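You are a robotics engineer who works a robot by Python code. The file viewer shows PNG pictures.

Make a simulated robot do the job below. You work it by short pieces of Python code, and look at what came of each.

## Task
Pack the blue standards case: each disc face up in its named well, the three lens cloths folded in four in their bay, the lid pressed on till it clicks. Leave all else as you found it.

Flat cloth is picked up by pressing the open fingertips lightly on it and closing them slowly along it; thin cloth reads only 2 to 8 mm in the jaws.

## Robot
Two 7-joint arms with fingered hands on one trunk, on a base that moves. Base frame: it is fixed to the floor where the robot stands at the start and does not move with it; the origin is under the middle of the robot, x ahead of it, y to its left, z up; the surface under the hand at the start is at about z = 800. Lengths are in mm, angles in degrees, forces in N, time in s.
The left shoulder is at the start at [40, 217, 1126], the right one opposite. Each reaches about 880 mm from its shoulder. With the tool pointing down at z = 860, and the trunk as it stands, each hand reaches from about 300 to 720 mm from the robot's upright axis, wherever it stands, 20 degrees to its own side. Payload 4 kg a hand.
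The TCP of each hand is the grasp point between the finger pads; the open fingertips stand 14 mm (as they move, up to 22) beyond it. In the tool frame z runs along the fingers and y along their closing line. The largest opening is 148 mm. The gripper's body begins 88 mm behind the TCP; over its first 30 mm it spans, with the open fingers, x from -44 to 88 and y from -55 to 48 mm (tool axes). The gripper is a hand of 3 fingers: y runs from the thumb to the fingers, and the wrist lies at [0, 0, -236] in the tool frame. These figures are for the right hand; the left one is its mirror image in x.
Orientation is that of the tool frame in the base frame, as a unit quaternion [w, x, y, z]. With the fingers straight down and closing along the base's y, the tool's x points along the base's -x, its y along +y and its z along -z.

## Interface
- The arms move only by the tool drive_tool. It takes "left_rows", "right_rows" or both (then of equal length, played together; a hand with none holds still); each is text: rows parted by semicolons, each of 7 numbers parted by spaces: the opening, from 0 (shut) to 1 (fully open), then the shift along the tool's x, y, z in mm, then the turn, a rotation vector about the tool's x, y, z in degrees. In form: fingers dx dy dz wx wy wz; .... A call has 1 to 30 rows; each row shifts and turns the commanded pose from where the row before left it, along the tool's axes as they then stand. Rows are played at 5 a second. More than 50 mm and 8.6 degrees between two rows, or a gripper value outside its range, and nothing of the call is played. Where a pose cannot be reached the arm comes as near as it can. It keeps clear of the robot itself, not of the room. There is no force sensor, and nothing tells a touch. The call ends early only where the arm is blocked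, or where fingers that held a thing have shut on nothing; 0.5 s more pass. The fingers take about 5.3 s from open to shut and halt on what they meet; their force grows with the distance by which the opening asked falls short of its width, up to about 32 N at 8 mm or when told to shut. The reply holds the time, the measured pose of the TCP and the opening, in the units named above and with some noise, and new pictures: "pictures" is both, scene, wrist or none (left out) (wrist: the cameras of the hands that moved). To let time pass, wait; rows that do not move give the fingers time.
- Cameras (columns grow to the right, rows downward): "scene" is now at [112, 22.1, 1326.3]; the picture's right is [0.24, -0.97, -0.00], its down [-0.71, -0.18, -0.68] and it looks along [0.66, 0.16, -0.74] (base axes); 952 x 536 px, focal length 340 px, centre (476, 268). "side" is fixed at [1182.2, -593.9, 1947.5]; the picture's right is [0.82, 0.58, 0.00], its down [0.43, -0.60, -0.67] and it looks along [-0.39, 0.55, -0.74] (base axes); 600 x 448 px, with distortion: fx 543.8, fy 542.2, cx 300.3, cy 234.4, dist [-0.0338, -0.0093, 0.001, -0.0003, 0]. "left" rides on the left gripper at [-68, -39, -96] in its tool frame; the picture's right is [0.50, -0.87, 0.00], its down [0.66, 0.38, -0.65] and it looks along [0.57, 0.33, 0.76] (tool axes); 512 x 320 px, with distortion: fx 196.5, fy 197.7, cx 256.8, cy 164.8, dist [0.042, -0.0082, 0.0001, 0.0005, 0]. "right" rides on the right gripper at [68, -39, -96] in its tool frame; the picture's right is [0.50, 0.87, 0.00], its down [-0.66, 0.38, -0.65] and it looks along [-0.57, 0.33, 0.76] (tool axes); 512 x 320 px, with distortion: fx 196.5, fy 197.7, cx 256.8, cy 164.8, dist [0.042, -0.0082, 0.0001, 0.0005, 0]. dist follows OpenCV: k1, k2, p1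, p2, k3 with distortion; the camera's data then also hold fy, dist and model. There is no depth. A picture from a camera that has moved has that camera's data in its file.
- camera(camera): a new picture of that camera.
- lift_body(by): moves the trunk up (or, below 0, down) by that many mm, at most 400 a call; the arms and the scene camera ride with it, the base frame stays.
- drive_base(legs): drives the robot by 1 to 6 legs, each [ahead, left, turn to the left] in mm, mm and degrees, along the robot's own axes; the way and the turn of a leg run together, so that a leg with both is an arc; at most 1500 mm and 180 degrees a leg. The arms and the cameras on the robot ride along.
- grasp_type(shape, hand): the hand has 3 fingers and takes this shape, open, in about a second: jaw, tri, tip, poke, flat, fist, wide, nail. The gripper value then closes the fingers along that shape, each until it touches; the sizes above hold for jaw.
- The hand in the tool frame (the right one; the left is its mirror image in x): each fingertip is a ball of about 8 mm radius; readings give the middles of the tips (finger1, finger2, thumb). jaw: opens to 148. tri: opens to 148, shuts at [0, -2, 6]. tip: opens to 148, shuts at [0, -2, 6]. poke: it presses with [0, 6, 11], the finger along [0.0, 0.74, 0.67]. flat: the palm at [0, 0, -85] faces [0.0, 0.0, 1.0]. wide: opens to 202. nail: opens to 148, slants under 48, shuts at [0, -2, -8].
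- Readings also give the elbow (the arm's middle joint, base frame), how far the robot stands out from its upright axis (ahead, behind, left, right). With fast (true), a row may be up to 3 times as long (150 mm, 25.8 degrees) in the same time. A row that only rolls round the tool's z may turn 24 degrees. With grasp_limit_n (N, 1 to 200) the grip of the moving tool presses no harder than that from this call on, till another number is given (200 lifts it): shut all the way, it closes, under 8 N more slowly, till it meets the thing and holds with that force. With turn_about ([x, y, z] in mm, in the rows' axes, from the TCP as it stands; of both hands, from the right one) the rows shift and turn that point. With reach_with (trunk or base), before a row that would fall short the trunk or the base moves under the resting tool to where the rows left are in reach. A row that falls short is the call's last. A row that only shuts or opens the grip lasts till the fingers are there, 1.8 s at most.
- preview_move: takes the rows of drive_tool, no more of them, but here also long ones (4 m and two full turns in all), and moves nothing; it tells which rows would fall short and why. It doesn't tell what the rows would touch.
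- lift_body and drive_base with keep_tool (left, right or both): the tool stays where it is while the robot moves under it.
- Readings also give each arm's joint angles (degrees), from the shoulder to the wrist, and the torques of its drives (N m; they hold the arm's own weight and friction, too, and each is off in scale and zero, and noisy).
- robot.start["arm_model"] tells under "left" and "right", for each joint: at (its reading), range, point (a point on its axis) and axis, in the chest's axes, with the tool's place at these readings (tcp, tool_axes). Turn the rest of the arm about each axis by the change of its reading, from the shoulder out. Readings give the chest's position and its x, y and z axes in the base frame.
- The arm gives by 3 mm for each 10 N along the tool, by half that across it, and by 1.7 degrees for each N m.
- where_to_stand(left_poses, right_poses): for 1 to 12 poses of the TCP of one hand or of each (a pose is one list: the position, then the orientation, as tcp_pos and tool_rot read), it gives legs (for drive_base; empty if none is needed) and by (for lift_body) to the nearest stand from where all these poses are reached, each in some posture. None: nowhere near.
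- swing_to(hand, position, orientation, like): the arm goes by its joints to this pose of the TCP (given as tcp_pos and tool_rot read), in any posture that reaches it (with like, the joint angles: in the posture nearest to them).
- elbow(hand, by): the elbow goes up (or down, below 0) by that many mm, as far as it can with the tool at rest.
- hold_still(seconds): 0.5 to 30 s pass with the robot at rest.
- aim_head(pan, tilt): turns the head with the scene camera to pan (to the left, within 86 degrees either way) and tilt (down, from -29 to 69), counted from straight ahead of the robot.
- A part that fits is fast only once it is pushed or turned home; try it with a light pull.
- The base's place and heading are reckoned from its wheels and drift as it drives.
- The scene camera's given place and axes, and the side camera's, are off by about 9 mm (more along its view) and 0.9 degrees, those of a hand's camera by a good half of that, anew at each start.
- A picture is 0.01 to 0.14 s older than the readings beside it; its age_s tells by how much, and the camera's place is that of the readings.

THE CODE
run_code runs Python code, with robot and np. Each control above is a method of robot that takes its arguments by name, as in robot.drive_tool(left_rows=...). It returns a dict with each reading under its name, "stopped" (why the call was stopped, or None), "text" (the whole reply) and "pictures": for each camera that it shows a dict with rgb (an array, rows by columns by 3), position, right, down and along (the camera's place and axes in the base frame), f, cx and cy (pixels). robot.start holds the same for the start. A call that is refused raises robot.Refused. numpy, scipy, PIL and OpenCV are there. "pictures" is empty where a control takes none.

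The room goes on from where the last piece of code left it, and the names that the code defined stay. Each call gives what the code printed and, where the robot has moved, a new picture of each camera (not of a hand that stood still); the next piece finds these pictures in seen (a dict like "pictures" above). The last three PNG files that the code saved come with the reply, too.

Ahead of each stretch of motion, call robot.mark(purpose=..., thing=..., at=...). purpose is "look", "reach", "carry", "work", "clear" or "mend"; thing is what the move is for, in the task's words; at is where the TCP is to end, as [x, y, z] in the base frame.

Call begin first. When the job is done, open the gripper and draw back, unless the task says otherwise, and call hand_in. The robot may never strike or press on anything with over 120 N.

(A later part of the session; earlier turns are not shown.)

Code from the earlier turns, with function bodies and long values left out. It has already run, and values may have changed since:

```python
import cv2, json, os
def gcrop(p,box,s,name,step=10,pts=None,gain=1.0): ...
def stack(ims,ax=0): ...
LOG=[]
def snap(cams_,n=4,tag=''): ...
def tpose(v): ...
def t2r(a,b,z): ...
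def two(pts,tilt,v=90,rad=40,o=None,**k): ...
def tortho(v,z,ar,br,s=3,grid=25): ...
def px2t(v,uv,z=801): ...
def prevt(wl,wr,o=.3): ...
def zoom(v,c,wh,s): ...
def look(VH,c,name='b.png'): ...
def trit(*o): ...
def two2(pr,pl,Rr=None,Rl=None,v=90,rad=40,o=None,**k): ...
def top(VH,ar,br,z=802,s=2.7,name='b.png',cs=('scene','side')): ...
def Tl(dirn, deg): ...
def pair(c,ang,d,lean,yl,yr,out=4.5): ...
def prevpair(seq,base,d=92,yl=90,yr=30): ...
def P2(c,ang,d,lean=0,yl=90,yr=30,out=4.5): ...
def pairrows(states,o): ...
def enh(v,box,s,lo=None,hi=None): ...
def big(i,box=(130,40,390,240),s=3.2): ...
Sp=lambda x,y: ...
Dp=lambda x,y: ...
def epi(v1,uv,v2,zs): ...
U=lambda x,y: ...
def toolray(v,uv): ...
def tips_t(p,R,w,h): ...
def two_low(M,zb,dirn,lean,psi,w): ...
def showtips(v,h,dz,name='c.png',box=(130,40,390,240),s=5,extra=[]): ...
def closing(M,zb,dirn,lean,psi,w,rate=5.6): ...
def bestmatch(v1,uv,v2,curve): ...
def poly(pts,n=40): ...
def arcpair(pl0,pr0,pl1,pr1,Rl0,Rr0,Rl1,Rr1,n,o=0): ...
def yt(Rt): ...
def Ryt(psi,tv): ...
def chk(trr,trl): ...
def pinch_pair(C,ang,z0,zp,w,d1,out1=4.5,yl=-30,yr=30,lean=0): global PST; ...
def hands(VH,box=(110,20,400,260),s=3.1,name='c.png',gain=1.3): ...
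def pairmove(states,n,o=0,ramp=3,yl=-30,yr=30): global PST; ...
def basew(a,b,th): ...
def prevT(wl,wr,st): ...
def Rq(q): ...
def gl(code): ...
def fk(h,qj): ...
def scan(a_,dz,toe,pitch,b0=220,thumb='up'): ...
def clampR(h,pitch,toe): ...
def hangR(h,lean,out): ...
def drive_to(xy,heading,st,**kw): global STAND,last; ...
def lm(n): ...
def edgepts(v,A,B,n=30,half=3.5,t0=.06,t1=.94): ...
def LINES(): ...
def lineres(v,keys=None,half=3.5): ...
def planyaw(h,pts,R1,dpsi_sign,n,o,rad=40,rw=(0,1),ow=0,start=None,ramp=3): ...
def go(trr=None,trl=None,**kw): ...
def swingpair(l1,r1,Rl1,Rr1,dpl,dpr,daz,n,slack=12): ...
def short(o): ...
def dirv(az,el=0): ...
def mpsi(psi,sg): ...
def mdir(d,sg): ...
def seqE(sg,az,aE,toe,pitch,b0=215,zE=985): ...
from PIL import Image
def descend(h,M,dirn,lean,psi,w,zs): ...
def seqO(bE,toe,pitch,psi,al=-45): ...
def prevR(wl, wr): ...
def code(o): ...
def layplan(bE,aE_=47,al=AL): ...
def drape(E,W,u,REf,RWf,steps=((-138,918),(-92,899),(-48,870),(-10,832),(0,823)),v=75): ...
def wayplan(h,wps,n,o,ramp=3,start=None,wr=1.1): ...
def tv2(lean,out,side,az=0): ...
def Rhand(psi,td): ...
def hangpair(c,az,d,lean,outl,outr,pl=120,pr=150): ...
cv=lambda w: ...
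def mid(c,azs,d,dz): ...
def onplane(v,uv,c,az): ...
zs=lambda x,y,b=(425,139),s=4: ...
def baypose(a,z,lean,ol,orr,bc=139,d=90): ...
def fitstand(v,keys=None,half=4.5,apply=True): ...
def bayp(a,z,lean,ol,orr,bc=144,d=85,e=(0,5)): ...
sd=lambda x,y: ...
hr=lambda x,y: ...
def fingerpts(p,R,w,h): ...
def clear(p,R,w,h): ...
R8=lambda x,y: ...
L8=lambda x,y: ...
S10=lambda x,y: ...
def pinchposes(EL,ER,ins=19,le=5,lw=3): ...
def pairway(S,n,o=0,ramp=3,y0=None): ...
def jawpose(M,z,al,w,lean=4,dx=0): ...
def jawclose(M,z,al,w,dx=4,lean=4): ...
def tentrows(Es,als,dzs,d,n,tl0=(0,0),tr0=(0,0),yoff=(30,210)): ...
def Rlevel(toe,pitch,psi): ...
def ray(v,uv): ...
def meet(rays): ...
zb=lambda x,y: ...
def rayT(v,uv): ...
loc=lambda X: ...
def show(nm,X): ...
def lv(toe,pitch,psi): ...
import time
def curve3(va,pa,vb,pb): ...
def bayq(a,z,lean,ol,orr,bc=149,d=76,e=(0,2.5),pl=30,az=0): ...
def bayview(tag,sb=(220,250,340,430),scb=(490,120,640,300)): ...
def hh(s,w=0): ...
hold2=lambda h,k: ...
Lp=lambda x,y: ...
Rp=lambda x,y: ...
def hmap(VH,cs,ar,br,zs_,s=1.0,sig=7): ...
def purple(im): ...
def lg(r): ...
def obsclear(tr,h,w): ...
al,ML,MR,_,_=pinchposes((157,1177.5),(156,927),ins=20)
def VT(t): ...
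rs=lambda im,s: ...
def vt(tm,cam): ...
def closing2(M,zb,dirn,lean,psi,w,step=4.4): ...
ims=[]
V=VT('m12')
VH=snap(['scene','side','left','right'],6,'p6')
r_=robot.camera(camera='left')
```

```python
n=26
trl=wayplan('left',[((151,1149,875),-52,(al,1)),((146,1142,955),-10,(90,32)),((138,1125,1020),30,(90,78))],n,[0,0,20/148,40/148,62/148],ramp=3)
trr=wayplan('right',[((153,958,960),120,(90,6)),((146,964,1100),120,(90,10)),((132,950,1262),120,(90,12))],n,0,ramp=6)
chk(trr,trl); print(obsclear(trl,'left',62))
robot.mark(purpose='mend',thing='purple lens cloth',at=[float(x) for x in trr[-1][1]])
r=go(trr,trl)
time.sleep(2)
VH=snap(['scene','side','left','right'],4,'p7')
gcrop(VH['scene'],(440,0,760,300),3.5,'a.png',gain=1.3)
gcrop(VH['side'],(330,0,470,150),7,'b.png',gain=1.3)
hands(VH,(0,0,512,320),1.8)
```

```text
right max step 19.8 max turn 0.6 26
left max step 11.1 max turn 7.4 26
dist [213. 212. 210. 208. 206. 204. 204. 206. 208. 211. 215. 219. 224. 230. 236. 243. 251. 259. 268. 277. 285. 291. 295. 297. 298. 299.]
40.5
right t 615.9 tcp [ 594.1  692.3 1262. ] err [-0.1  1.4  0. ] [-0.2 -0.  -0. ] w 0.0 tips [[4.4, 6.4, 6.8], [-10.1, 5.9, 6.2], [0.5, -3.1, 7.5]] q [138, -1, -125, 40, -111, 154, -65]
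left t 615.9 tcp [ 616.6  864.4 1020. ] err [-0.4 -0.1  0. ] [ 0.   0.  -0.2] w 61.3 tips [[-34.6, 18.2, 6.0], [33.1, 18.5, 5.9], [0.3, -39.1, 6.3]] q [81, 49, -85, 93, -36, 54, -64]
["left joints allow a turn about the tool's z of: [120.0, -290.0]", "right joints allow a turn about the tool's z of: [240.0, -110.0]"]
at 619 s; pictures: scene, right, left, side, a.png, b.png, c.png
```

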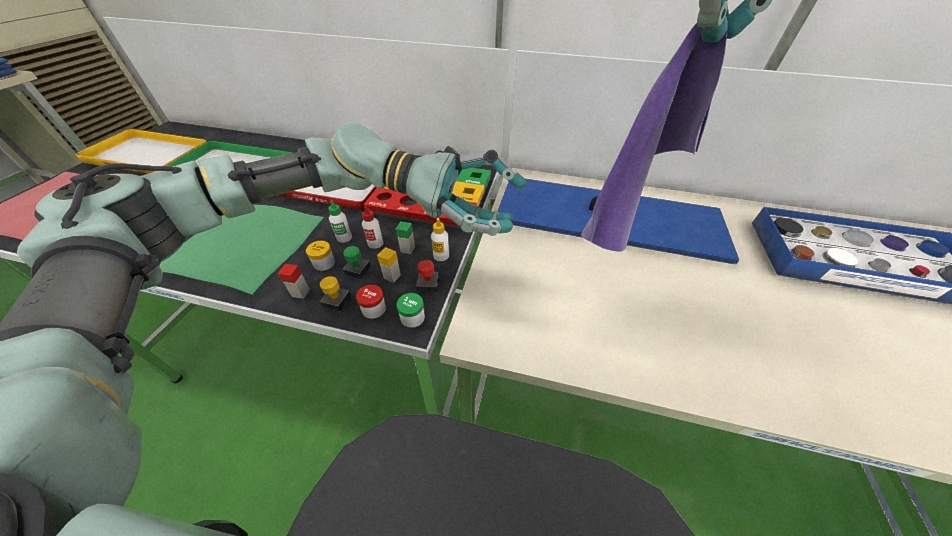

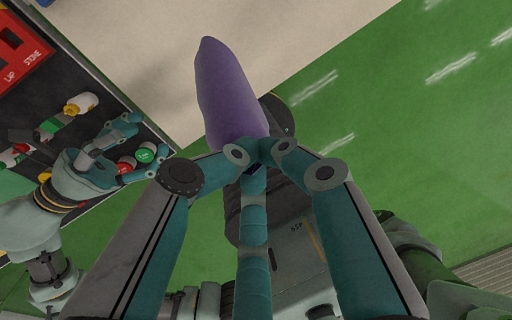

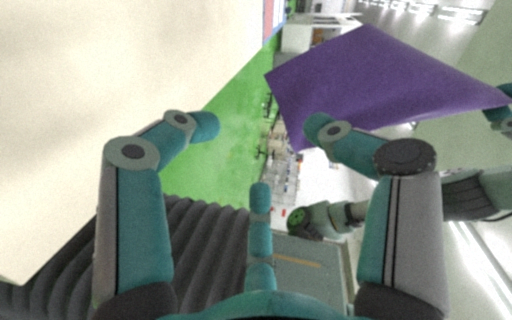

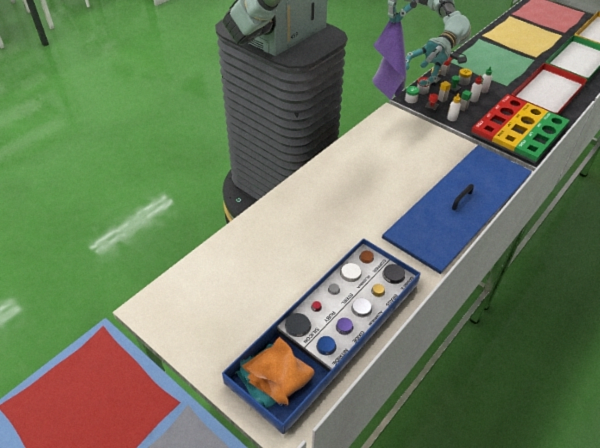

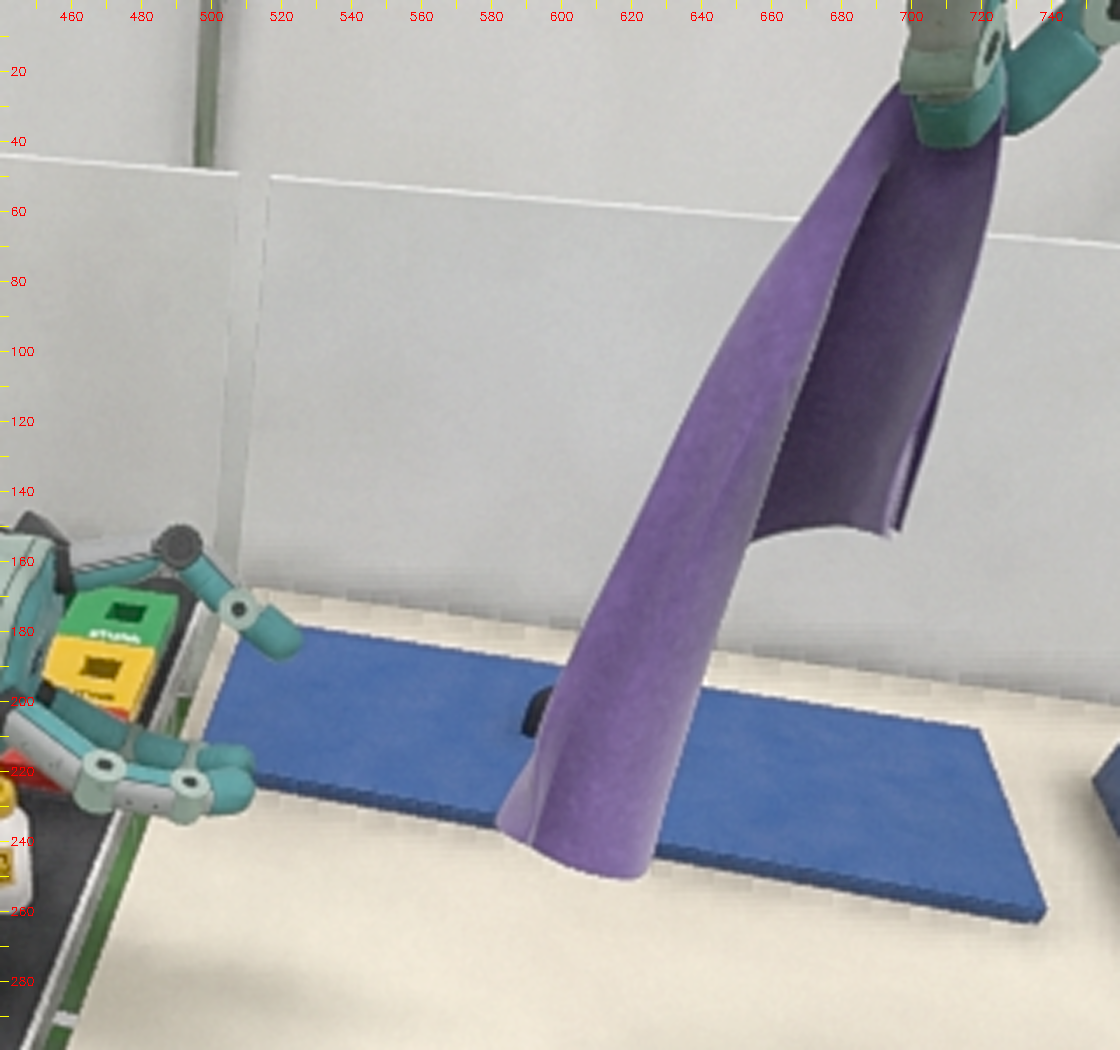

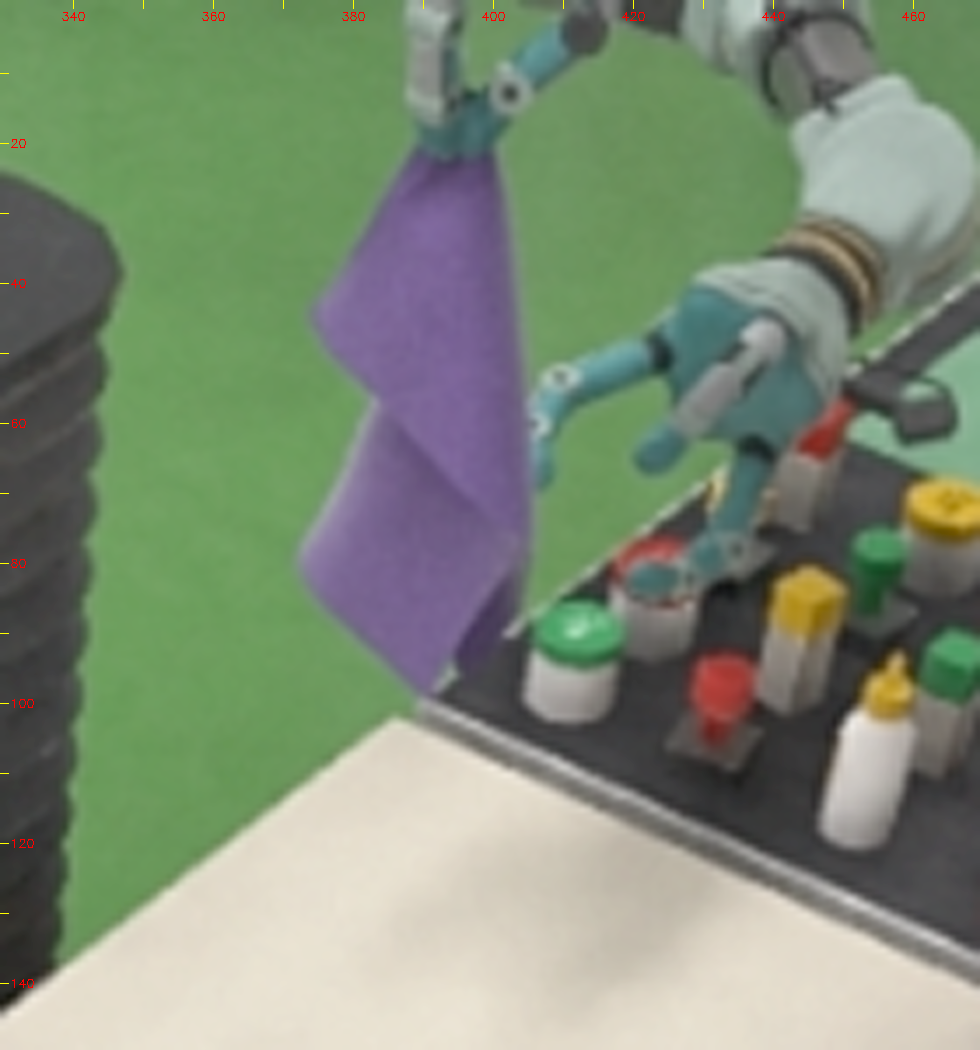

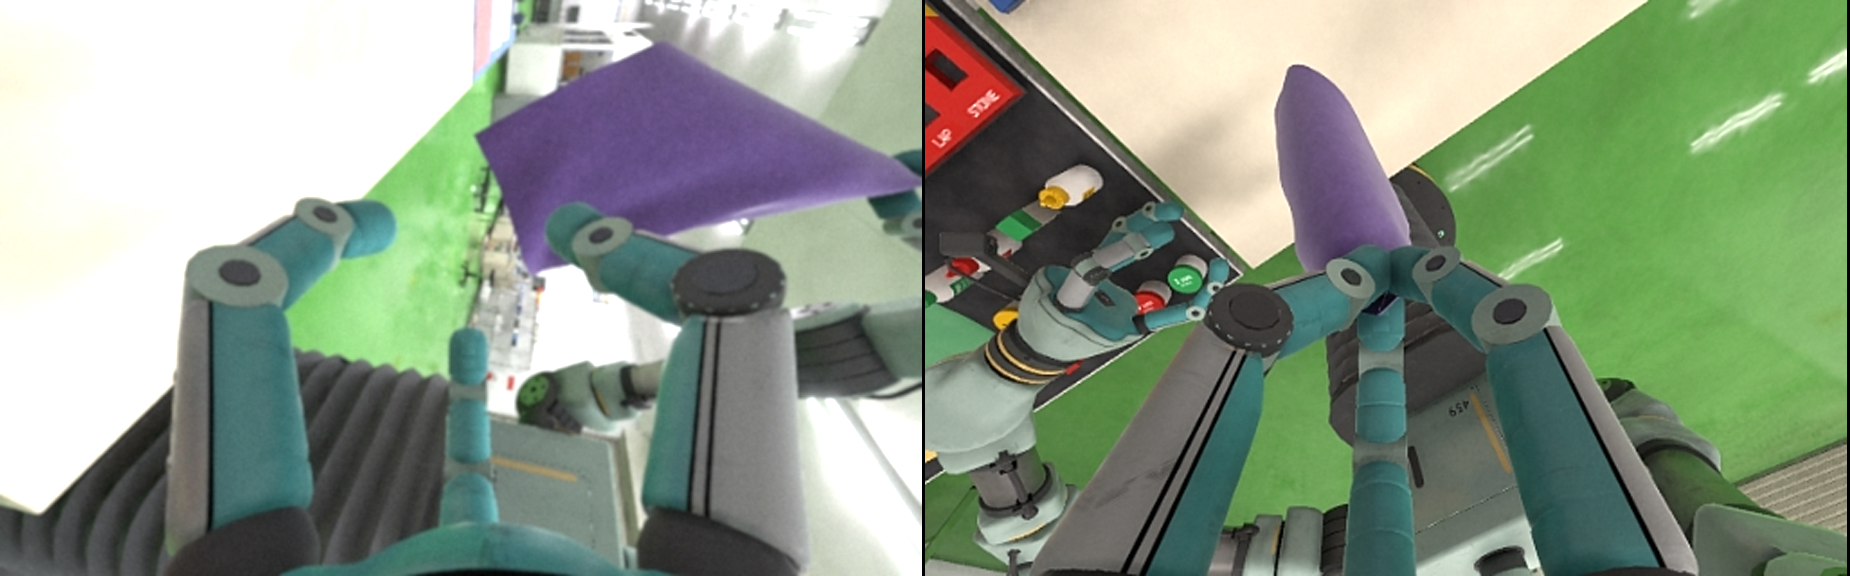

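```python
VH=snap(['scene','side','left','right'],4,'p8')
gcrop(VH['scene'],(630,10,760,180),6,'a.png',gain=1.5,step=5)
gcrop(VH['side'],(360,10,420,110),11,'b.png',gain=1.4,step=5)
gcrop(VH['left'],(250,0,512,170),4.5,'c.png',gain=1.5)
print('AB',trit((VH['scene'],(695,152)),(VH['side'],(374,45))))
print('E',trit((VH['scene'],(620,250)),(VH['side'],(372,80))))
print('PQ',trit((VH['scene'],(581,235)),(VH['left'],(264,75))),trit((VH['side'],(391,99)),(VH['left'],(264,75))),trit((VH['side'],(395,95)),(VH['left'],(264,75))))
```

```text
AB (array([  82.9,  938.7, 1161. ]), np.float64(0.8))
E (array([  72.1,  969.3, 1029.5]), np.float64(0.3))
PQ (array([ 148.2, 1007.4,  992.2]), np.float64(6.3)) (array([143.9, 973. , 992.3]), np.float64(0.5)) (array([147.3, 990.3, 996.9]), np.float64(1.2))
at 622 s; pictures: a.png, b.png, c.png
```

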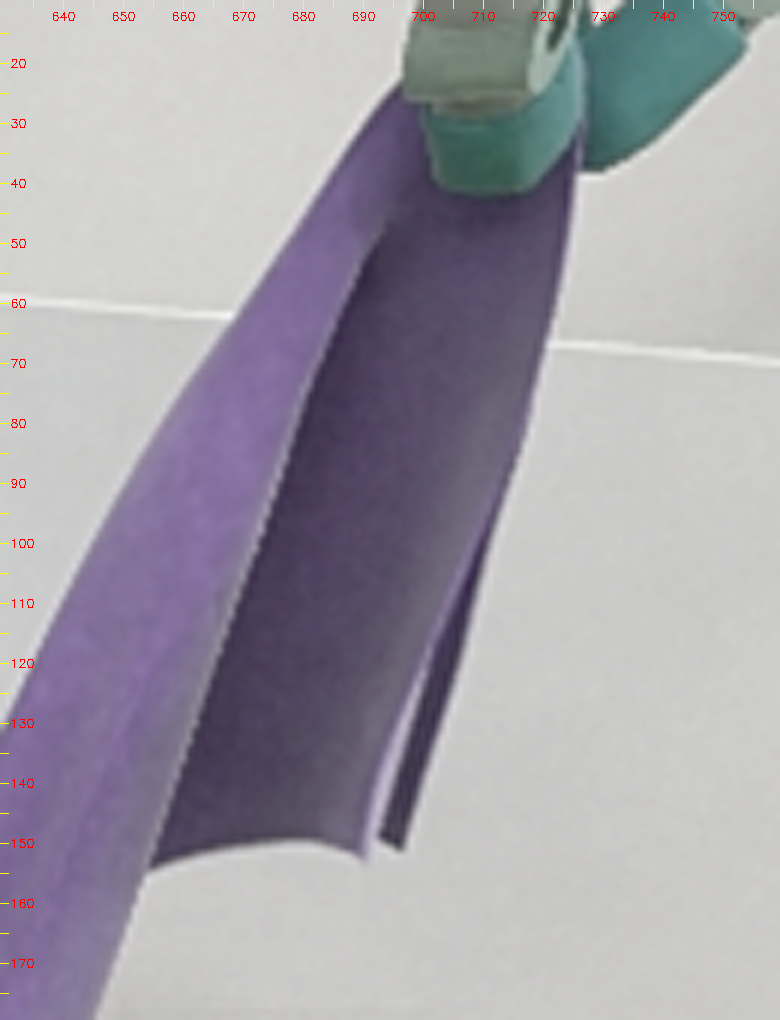

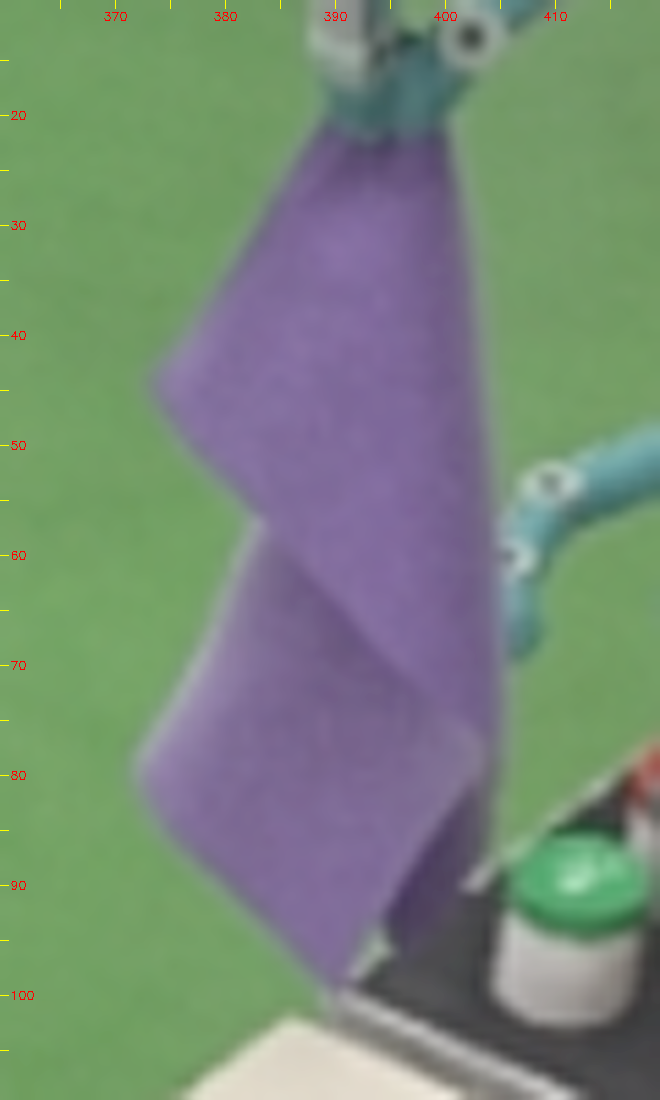

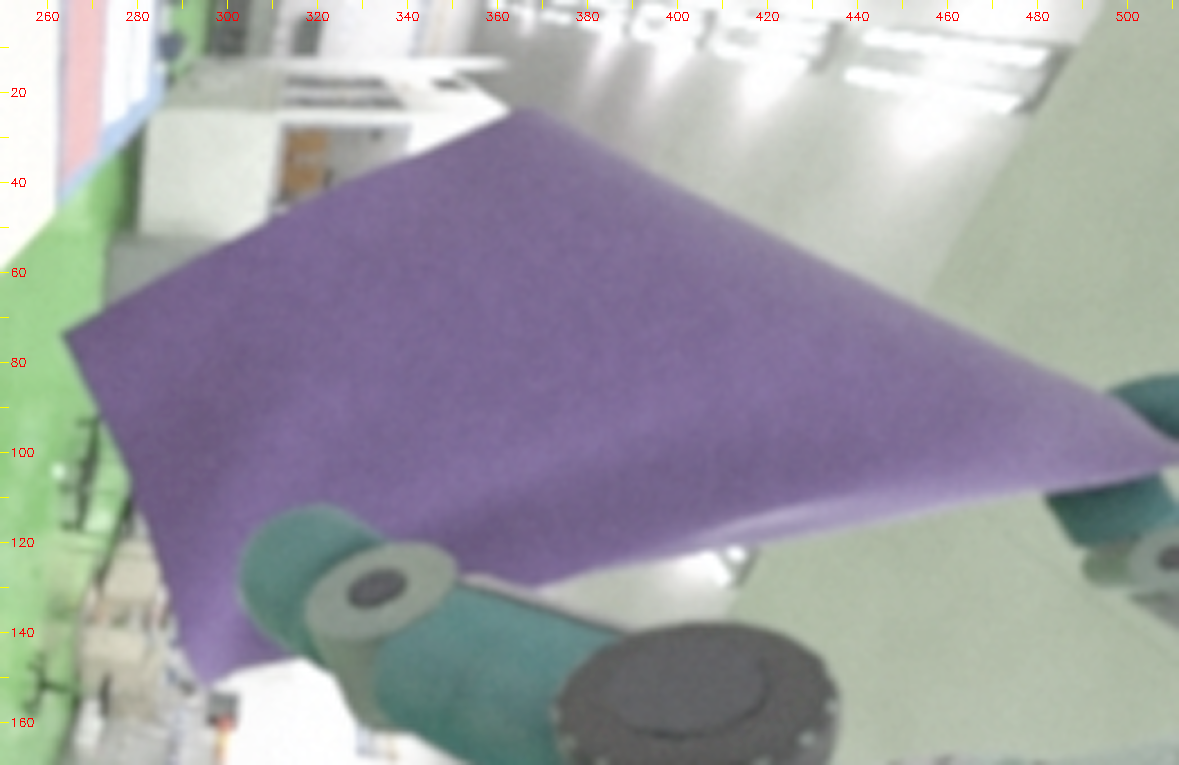

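```python
print('short'); curve3(VH['side'],[(376,40),(380,34.5),(384,28),(388,22)],VH['scene'],[(696,150),(706,122),(713,98),(720,72),(725,45),(726,35)])
print('long'); curve3(VH['side'],[(376,48),(379,52),(383,57),(388,63),(393,68.5)],VH['scene'],[(692,151),(685,150),(675,150),(665,152),(655,154),(645,157),(635,162)])
print('curl',trit((VH['side'],(403.5,77)),(VH['left'],(365,24))))
print('fold'); curve3(VH['side'],[(372.5,78),(378,68),(383,57)],VH['scene'],[(625,248),(635,215),(650,170),(665,125),(680,75)])
```

```text
short
(376, 40) [702.8 131. ] [  88.6  938.3 1179. ] 0.2
(380, 34.5) [711.2 104. ] [  99.6  938.1 1199.6] 0.0
(384, 28) [719.2  74.8] [ 108.9  939.7 1221.4] 0.2
(388, 22) [724.3  49. ] [ 116.7  943.  1239.8] 0.1
long
(376, 48) [692. 151.] [  92.5  937.3 1156.5] 0.0
(379, 52) [690.  150.7] [ 105.7  934.2 1150.5] 0.1
(383, 57) [688.  150.4] [ 122.9  930.2 1143. ] 0.1
(388, 63) [684.1 150. ] [ 143.3  927.1 1133.7] 0.1
(393, 68.5) [678.1 150. ] [ 162.   926.7 1124.1] 0.0
curl (array([ 190.4,  945. , 1097.3]), np.float64(2.0))
fold
(372.5, 78) [626.8 242.1] [  76.1  964.4 1040.4] 0.3
(378, 68) [636.7 209.8] [  90.3  964.9 1079.7] 0.1
(383, 57) [648.4 174.7] [ 102.   965.2 1119.8] 0.1
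at 622 s; pictures: none, as the robot has not moved
```

```python
o=38/148
print(code(prevt([((108,1052,1044),Rlevel(-90,0,120)),((106,986,1044),Rlevel(-90,0,120))],[((125,955,1200),Rhand(80,(50,12))),((120,960,1135),Rhand(40,(10,12)))],.3)))
trr=wayplan('right',[((126,955,1198),80,(50,12)),((120,960,1135),40,(10,12))],17,0,ramp=5)
trl=wayplan('left',[((120,1098,1034),30,(90,85)),((108,1056,1044),30,(90,90))],17,o,ramp=4)
chk(trr,trl)
robot.mark(purpose='reach',thing='purple lens cloth',at=[float(x) for x in t2r(106,986,1044)])
r=go(trr,trl)
time.sleep(2.5)
```

```text
ok
right max step 10.3 max turn 6.5 17
left max step 6.1 max turn 1.2 17
dist [296. 291. 283. 272. 260. 247. 234. 221. 208. 195. 183. 170. 158. 148. 140. 135. 133.]
right t 629.2 tcp [ 583.   702.9 1134.5] err [-0.3  0.9 -0.5] [ 0.  -0.1  0. ] w 0.0 tips [[3.5, 7.5, 7.2], [-10.1, 5.9, 6.2], [0.5, -3.1, 7.5]] q [120, 13, -99, 63, -112, 144, 44]
left t 629.2 tcp [ 580.3  798.4 1043.9] err [-0.2 -0.3 -0.1] [-0.3 -0.   0.1] w 38.4 tips [[-23.4, 13.3, 4.7], [23.2, 13.1, 5.8], [0.4, -26.8, 5.7]] q [71, 44, -76, 102, -27, 39, -65]
["left joints allow a turn about the tool's z of: [130.0, -310.0]", "right joints allow a turn about the tool's z of: [140.0, -210.0]"]
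at 629 s; pictures: scene, right, left, side
```

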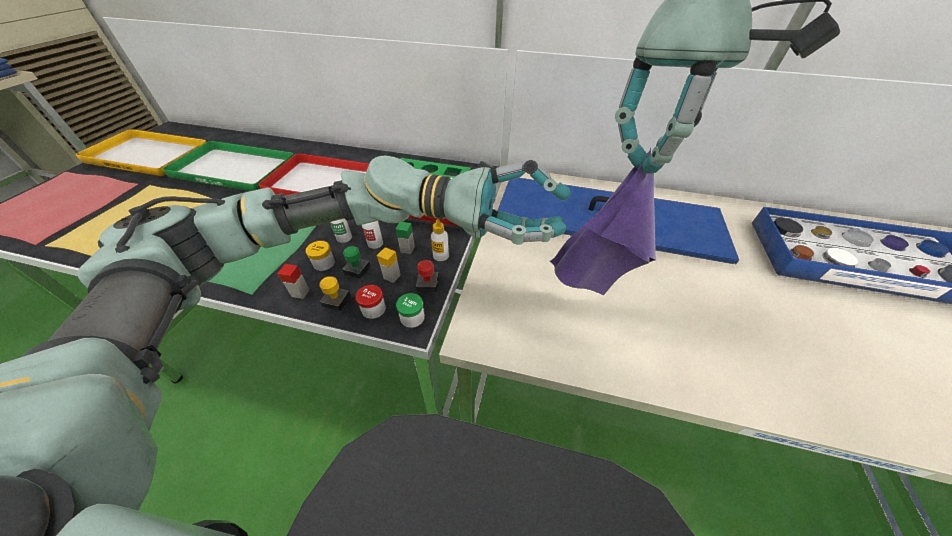

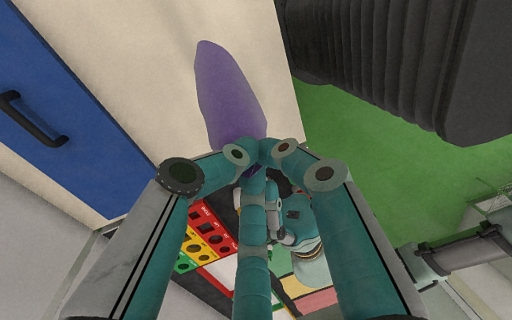

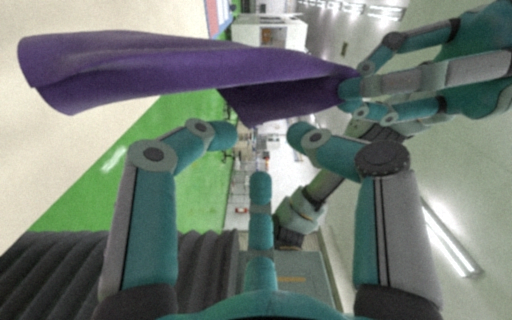

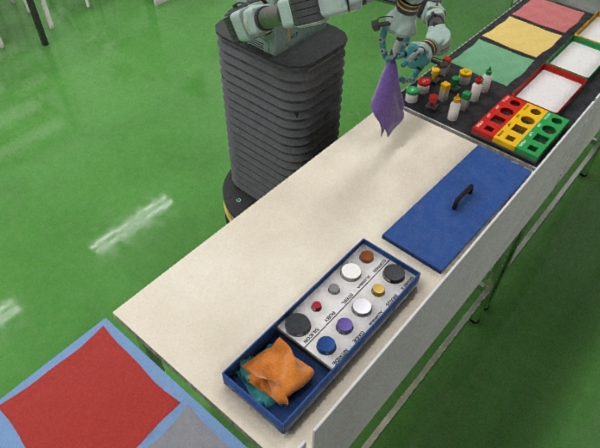

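```python
time.sleep(1.5)
VH=snap(['scene','side','left','right'],4,'p9')
gcrop(VH['scene'],(520,90,720,320),4.5,'a.png',gain=1.4)
gcrop(VH['side'],(350,30,440,150),8,'b.png',gain=1.3)
gcrop(VH['left'],(130,40,430,240),4,'c.png',gain=1.4)
```

```text
at 632 s; pictures: a.png, b.png, c.png
```

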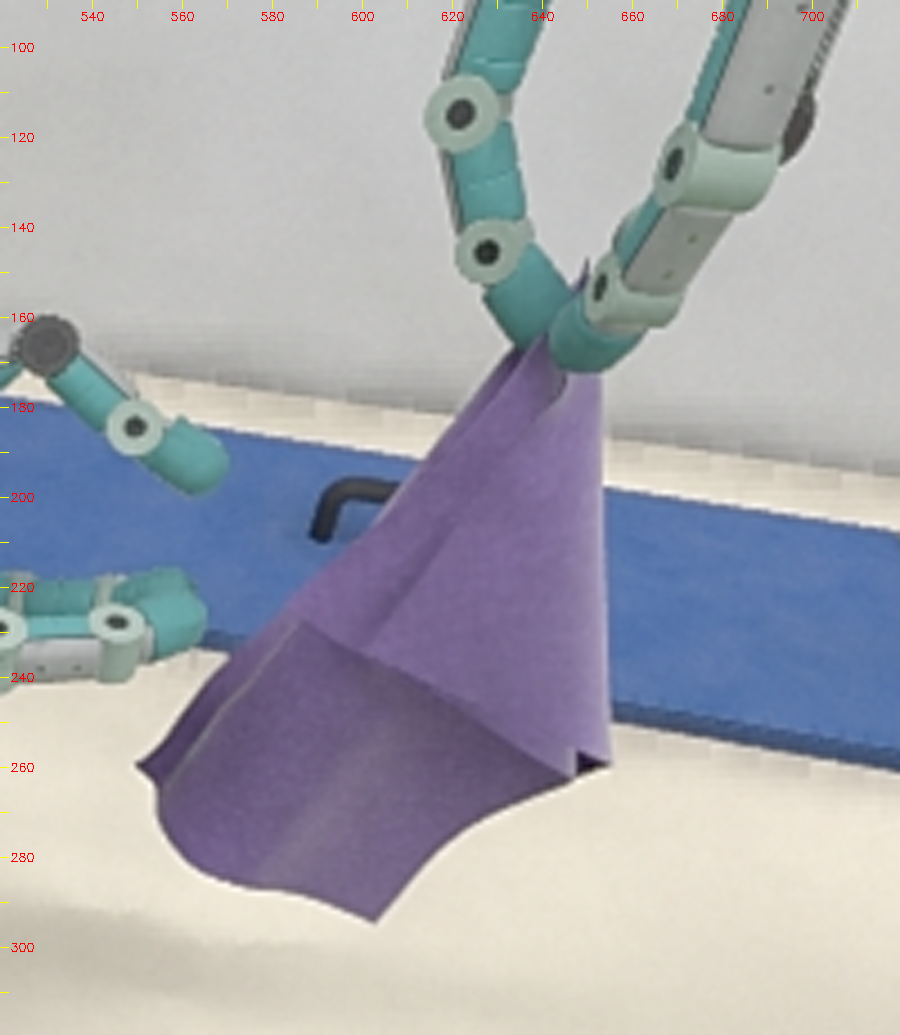

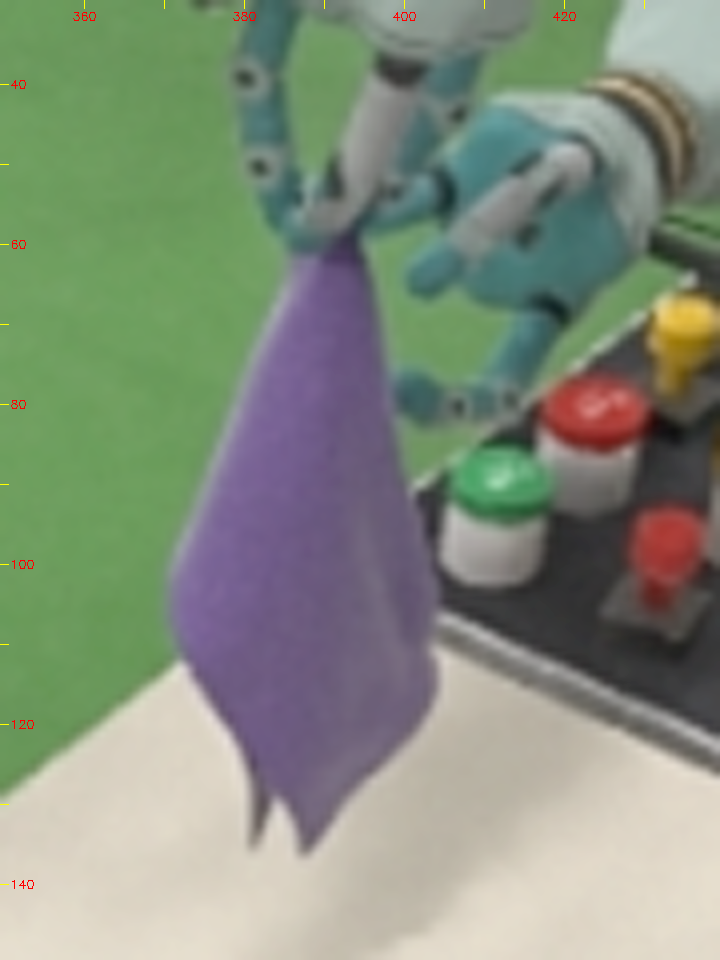

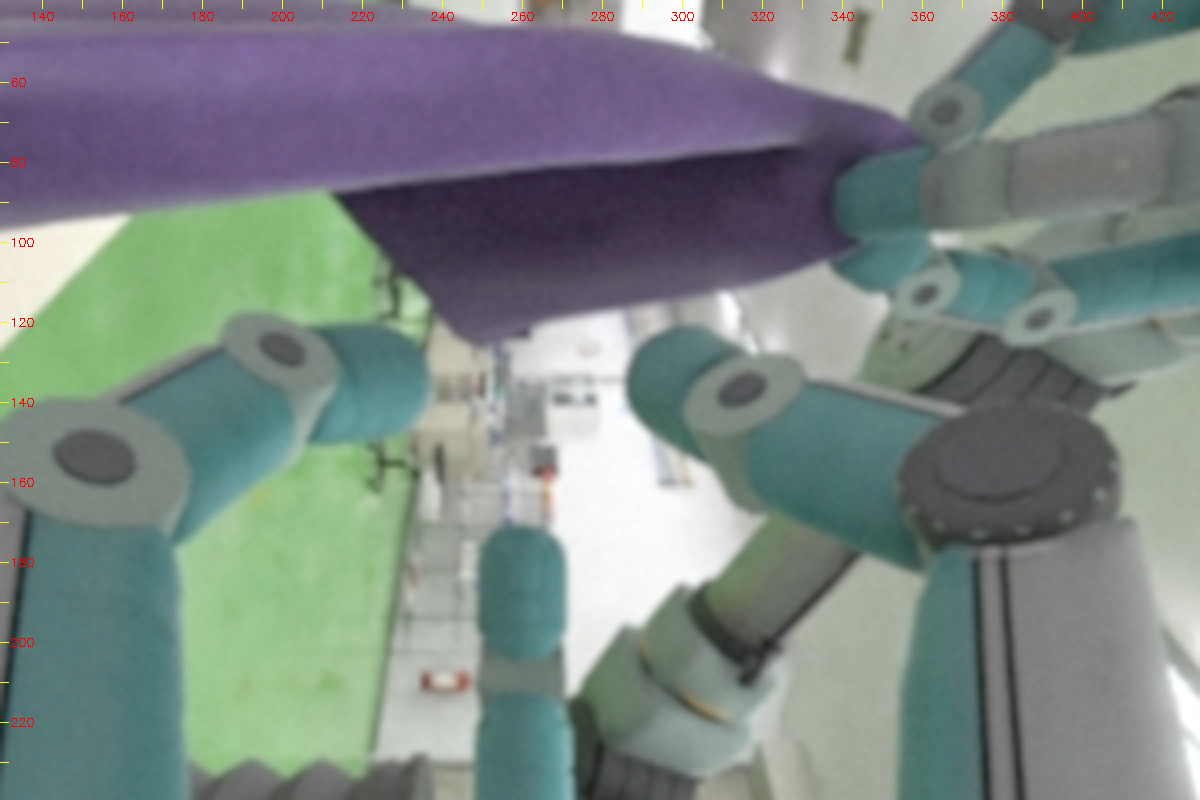

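```python
VH=snap(['scene','side','left','right'],6,'p10')
Image.fromarray(enh(VH['scene'],(560,150,670,270),9)).save('a.png')
gcrop(VH['left'],(200,60,350,150),8,'c.png',gain=1.8,step=5)
print('tip',trit((VH['scene'],(587,228)),(VH['left'],(248,126))))
print('tip2',trit((VH['scene'],(600,233)),(VH['left'],(252,125))))
print('short'); curve3(VH['left'],[(265,121),(290,116),(315,111),(335,105)],VH['scene'],[(587,228),(600,212),(615,195),(630,178),(640,166)])
print('long'); curve3(VH['left'],[(240,118),(230,106),(218,92)],VH['scene'],[(587,228),(600,234),(620,246),(646,262)])
print('fold near side'); curve3(VH['left'],[(300,78),(270,80),(240,84),(200,88),(150,94)],VH['scene'],[(620,185),(600,208),(585,222),(570,240),(555,262)])
```

```text
tip (array([ 104.9, 1010.2, 1032.5]), np.float64(1.4))
tip2 (array([  96.4,  993.7, 1035. ]), np.float64(1.7))
short
(265, 121) [595.7 217.3] [ 107.4 1003.7 1048.1] 0.1
(290, 116) [607.4 203.6] [ 107.9  995.3 1070.6] 0.2
(315, 111) [621.1 188.1] [ 108.3  986.1 1094.6] 0.2
(335, 105) [633.8 173.4] [ 110.3  977.9 1114.5] 0.1
long
(240, 118) [598.5 233.3] [ 104.7  994.  1025.5] 0.3
(230, 106) [598.5 233.3] [ 115.   991.8 1017.3] 0.2
(218, 92) [598.5 233.3] [ 126.3  989.5 1008. ] 0.0
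fold near side
(300, 78) [616.6 188.9] [ 136.2  984.7 1076.4] 0.3
(270, 80) [604.3 203.1] [ 137.4  993.4 1051.3] 0.1
(240, 84) [592.2 215.3] [ 137.8 1003.6 1028.4] 0.3
(200, 88) [579.3 228.9] [ 138.5 1015.2 1000.9] 0.0
(150, 94) [567.5 243.6] [ 137.7 1025.9  970.1] 0.1
at 636 s; pictures: a.png, c.png
```

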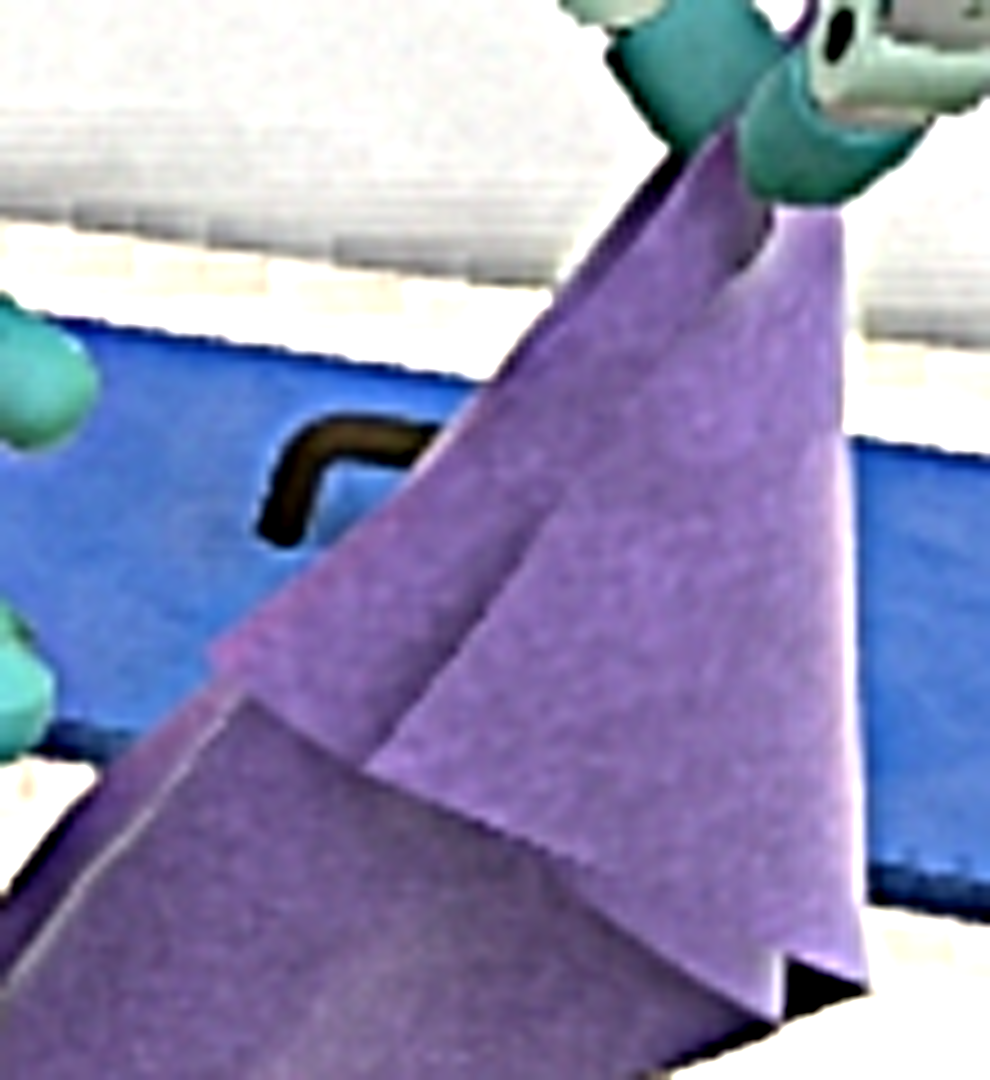

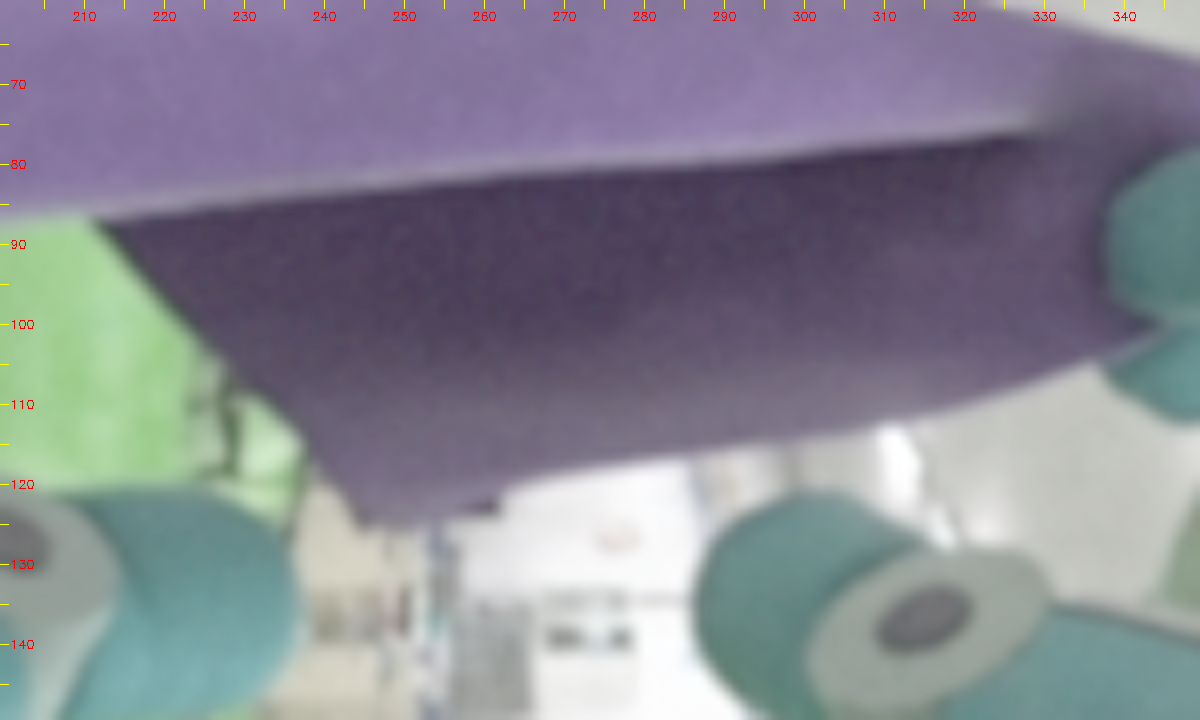

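```python
o=38/148
print([trit((VH['scene'],(600.5,235)),(VH['left'],u)) for u in((250,125),(255,124),(262,123))],trit((VH['scene'],(583,223)),(VH['left'],(244,125))))
trl=wayplan('left',[((108.5,1020,1047),30,(90,90)),((108.5,980,1048),30,(90,90))],10,o,ramp=3)
chk(None,trl)
robot.mark(purpose='reach',thing='purple lens cloth',at=[float(x) for x in trl[-1][1]])
r=go(None,trl)
time.sleep(.7)
VH=snap(['scene','side','left','right'],4,'p11')
Image.fromarray(enh(VH['scene'],(540,140,680,280),7)).save('a.png')
gcrop(VH['left'],(160,40,380,220),5,'c.png',gain=1.7,step=5)
```

```text
[(array([  95.5,  992.4, 1032.9]), np.float64(1.9)), (array([  94.9,  992.2, 1035.9]), np.float64(3.7)), (array([  93.9,  992.1, 1040.2]), np.float64(6.1))] (array([ 111.4, 1016.8, 1031.7]), np.float64(1.0))
left max step 10.2 max turn 0.0 10
left t 638.5 tcp [ 573.4  722.5 1048.6] err [-0.3 -0.5  0.6] [-0.2 -0.   0.1] w 38.4 tips [[-23.4, 13.3, 4.7], [23.2, 13.1, 5.8], [0.4, -26.8, 5.7]] q [75, 35, -80, 101, -26, 28, -60]
["left joints allow a turn about the tool's z of: [140.0, -310.0]"]
at 640 s; pictures: scene, left, side, a.png, c.png
```

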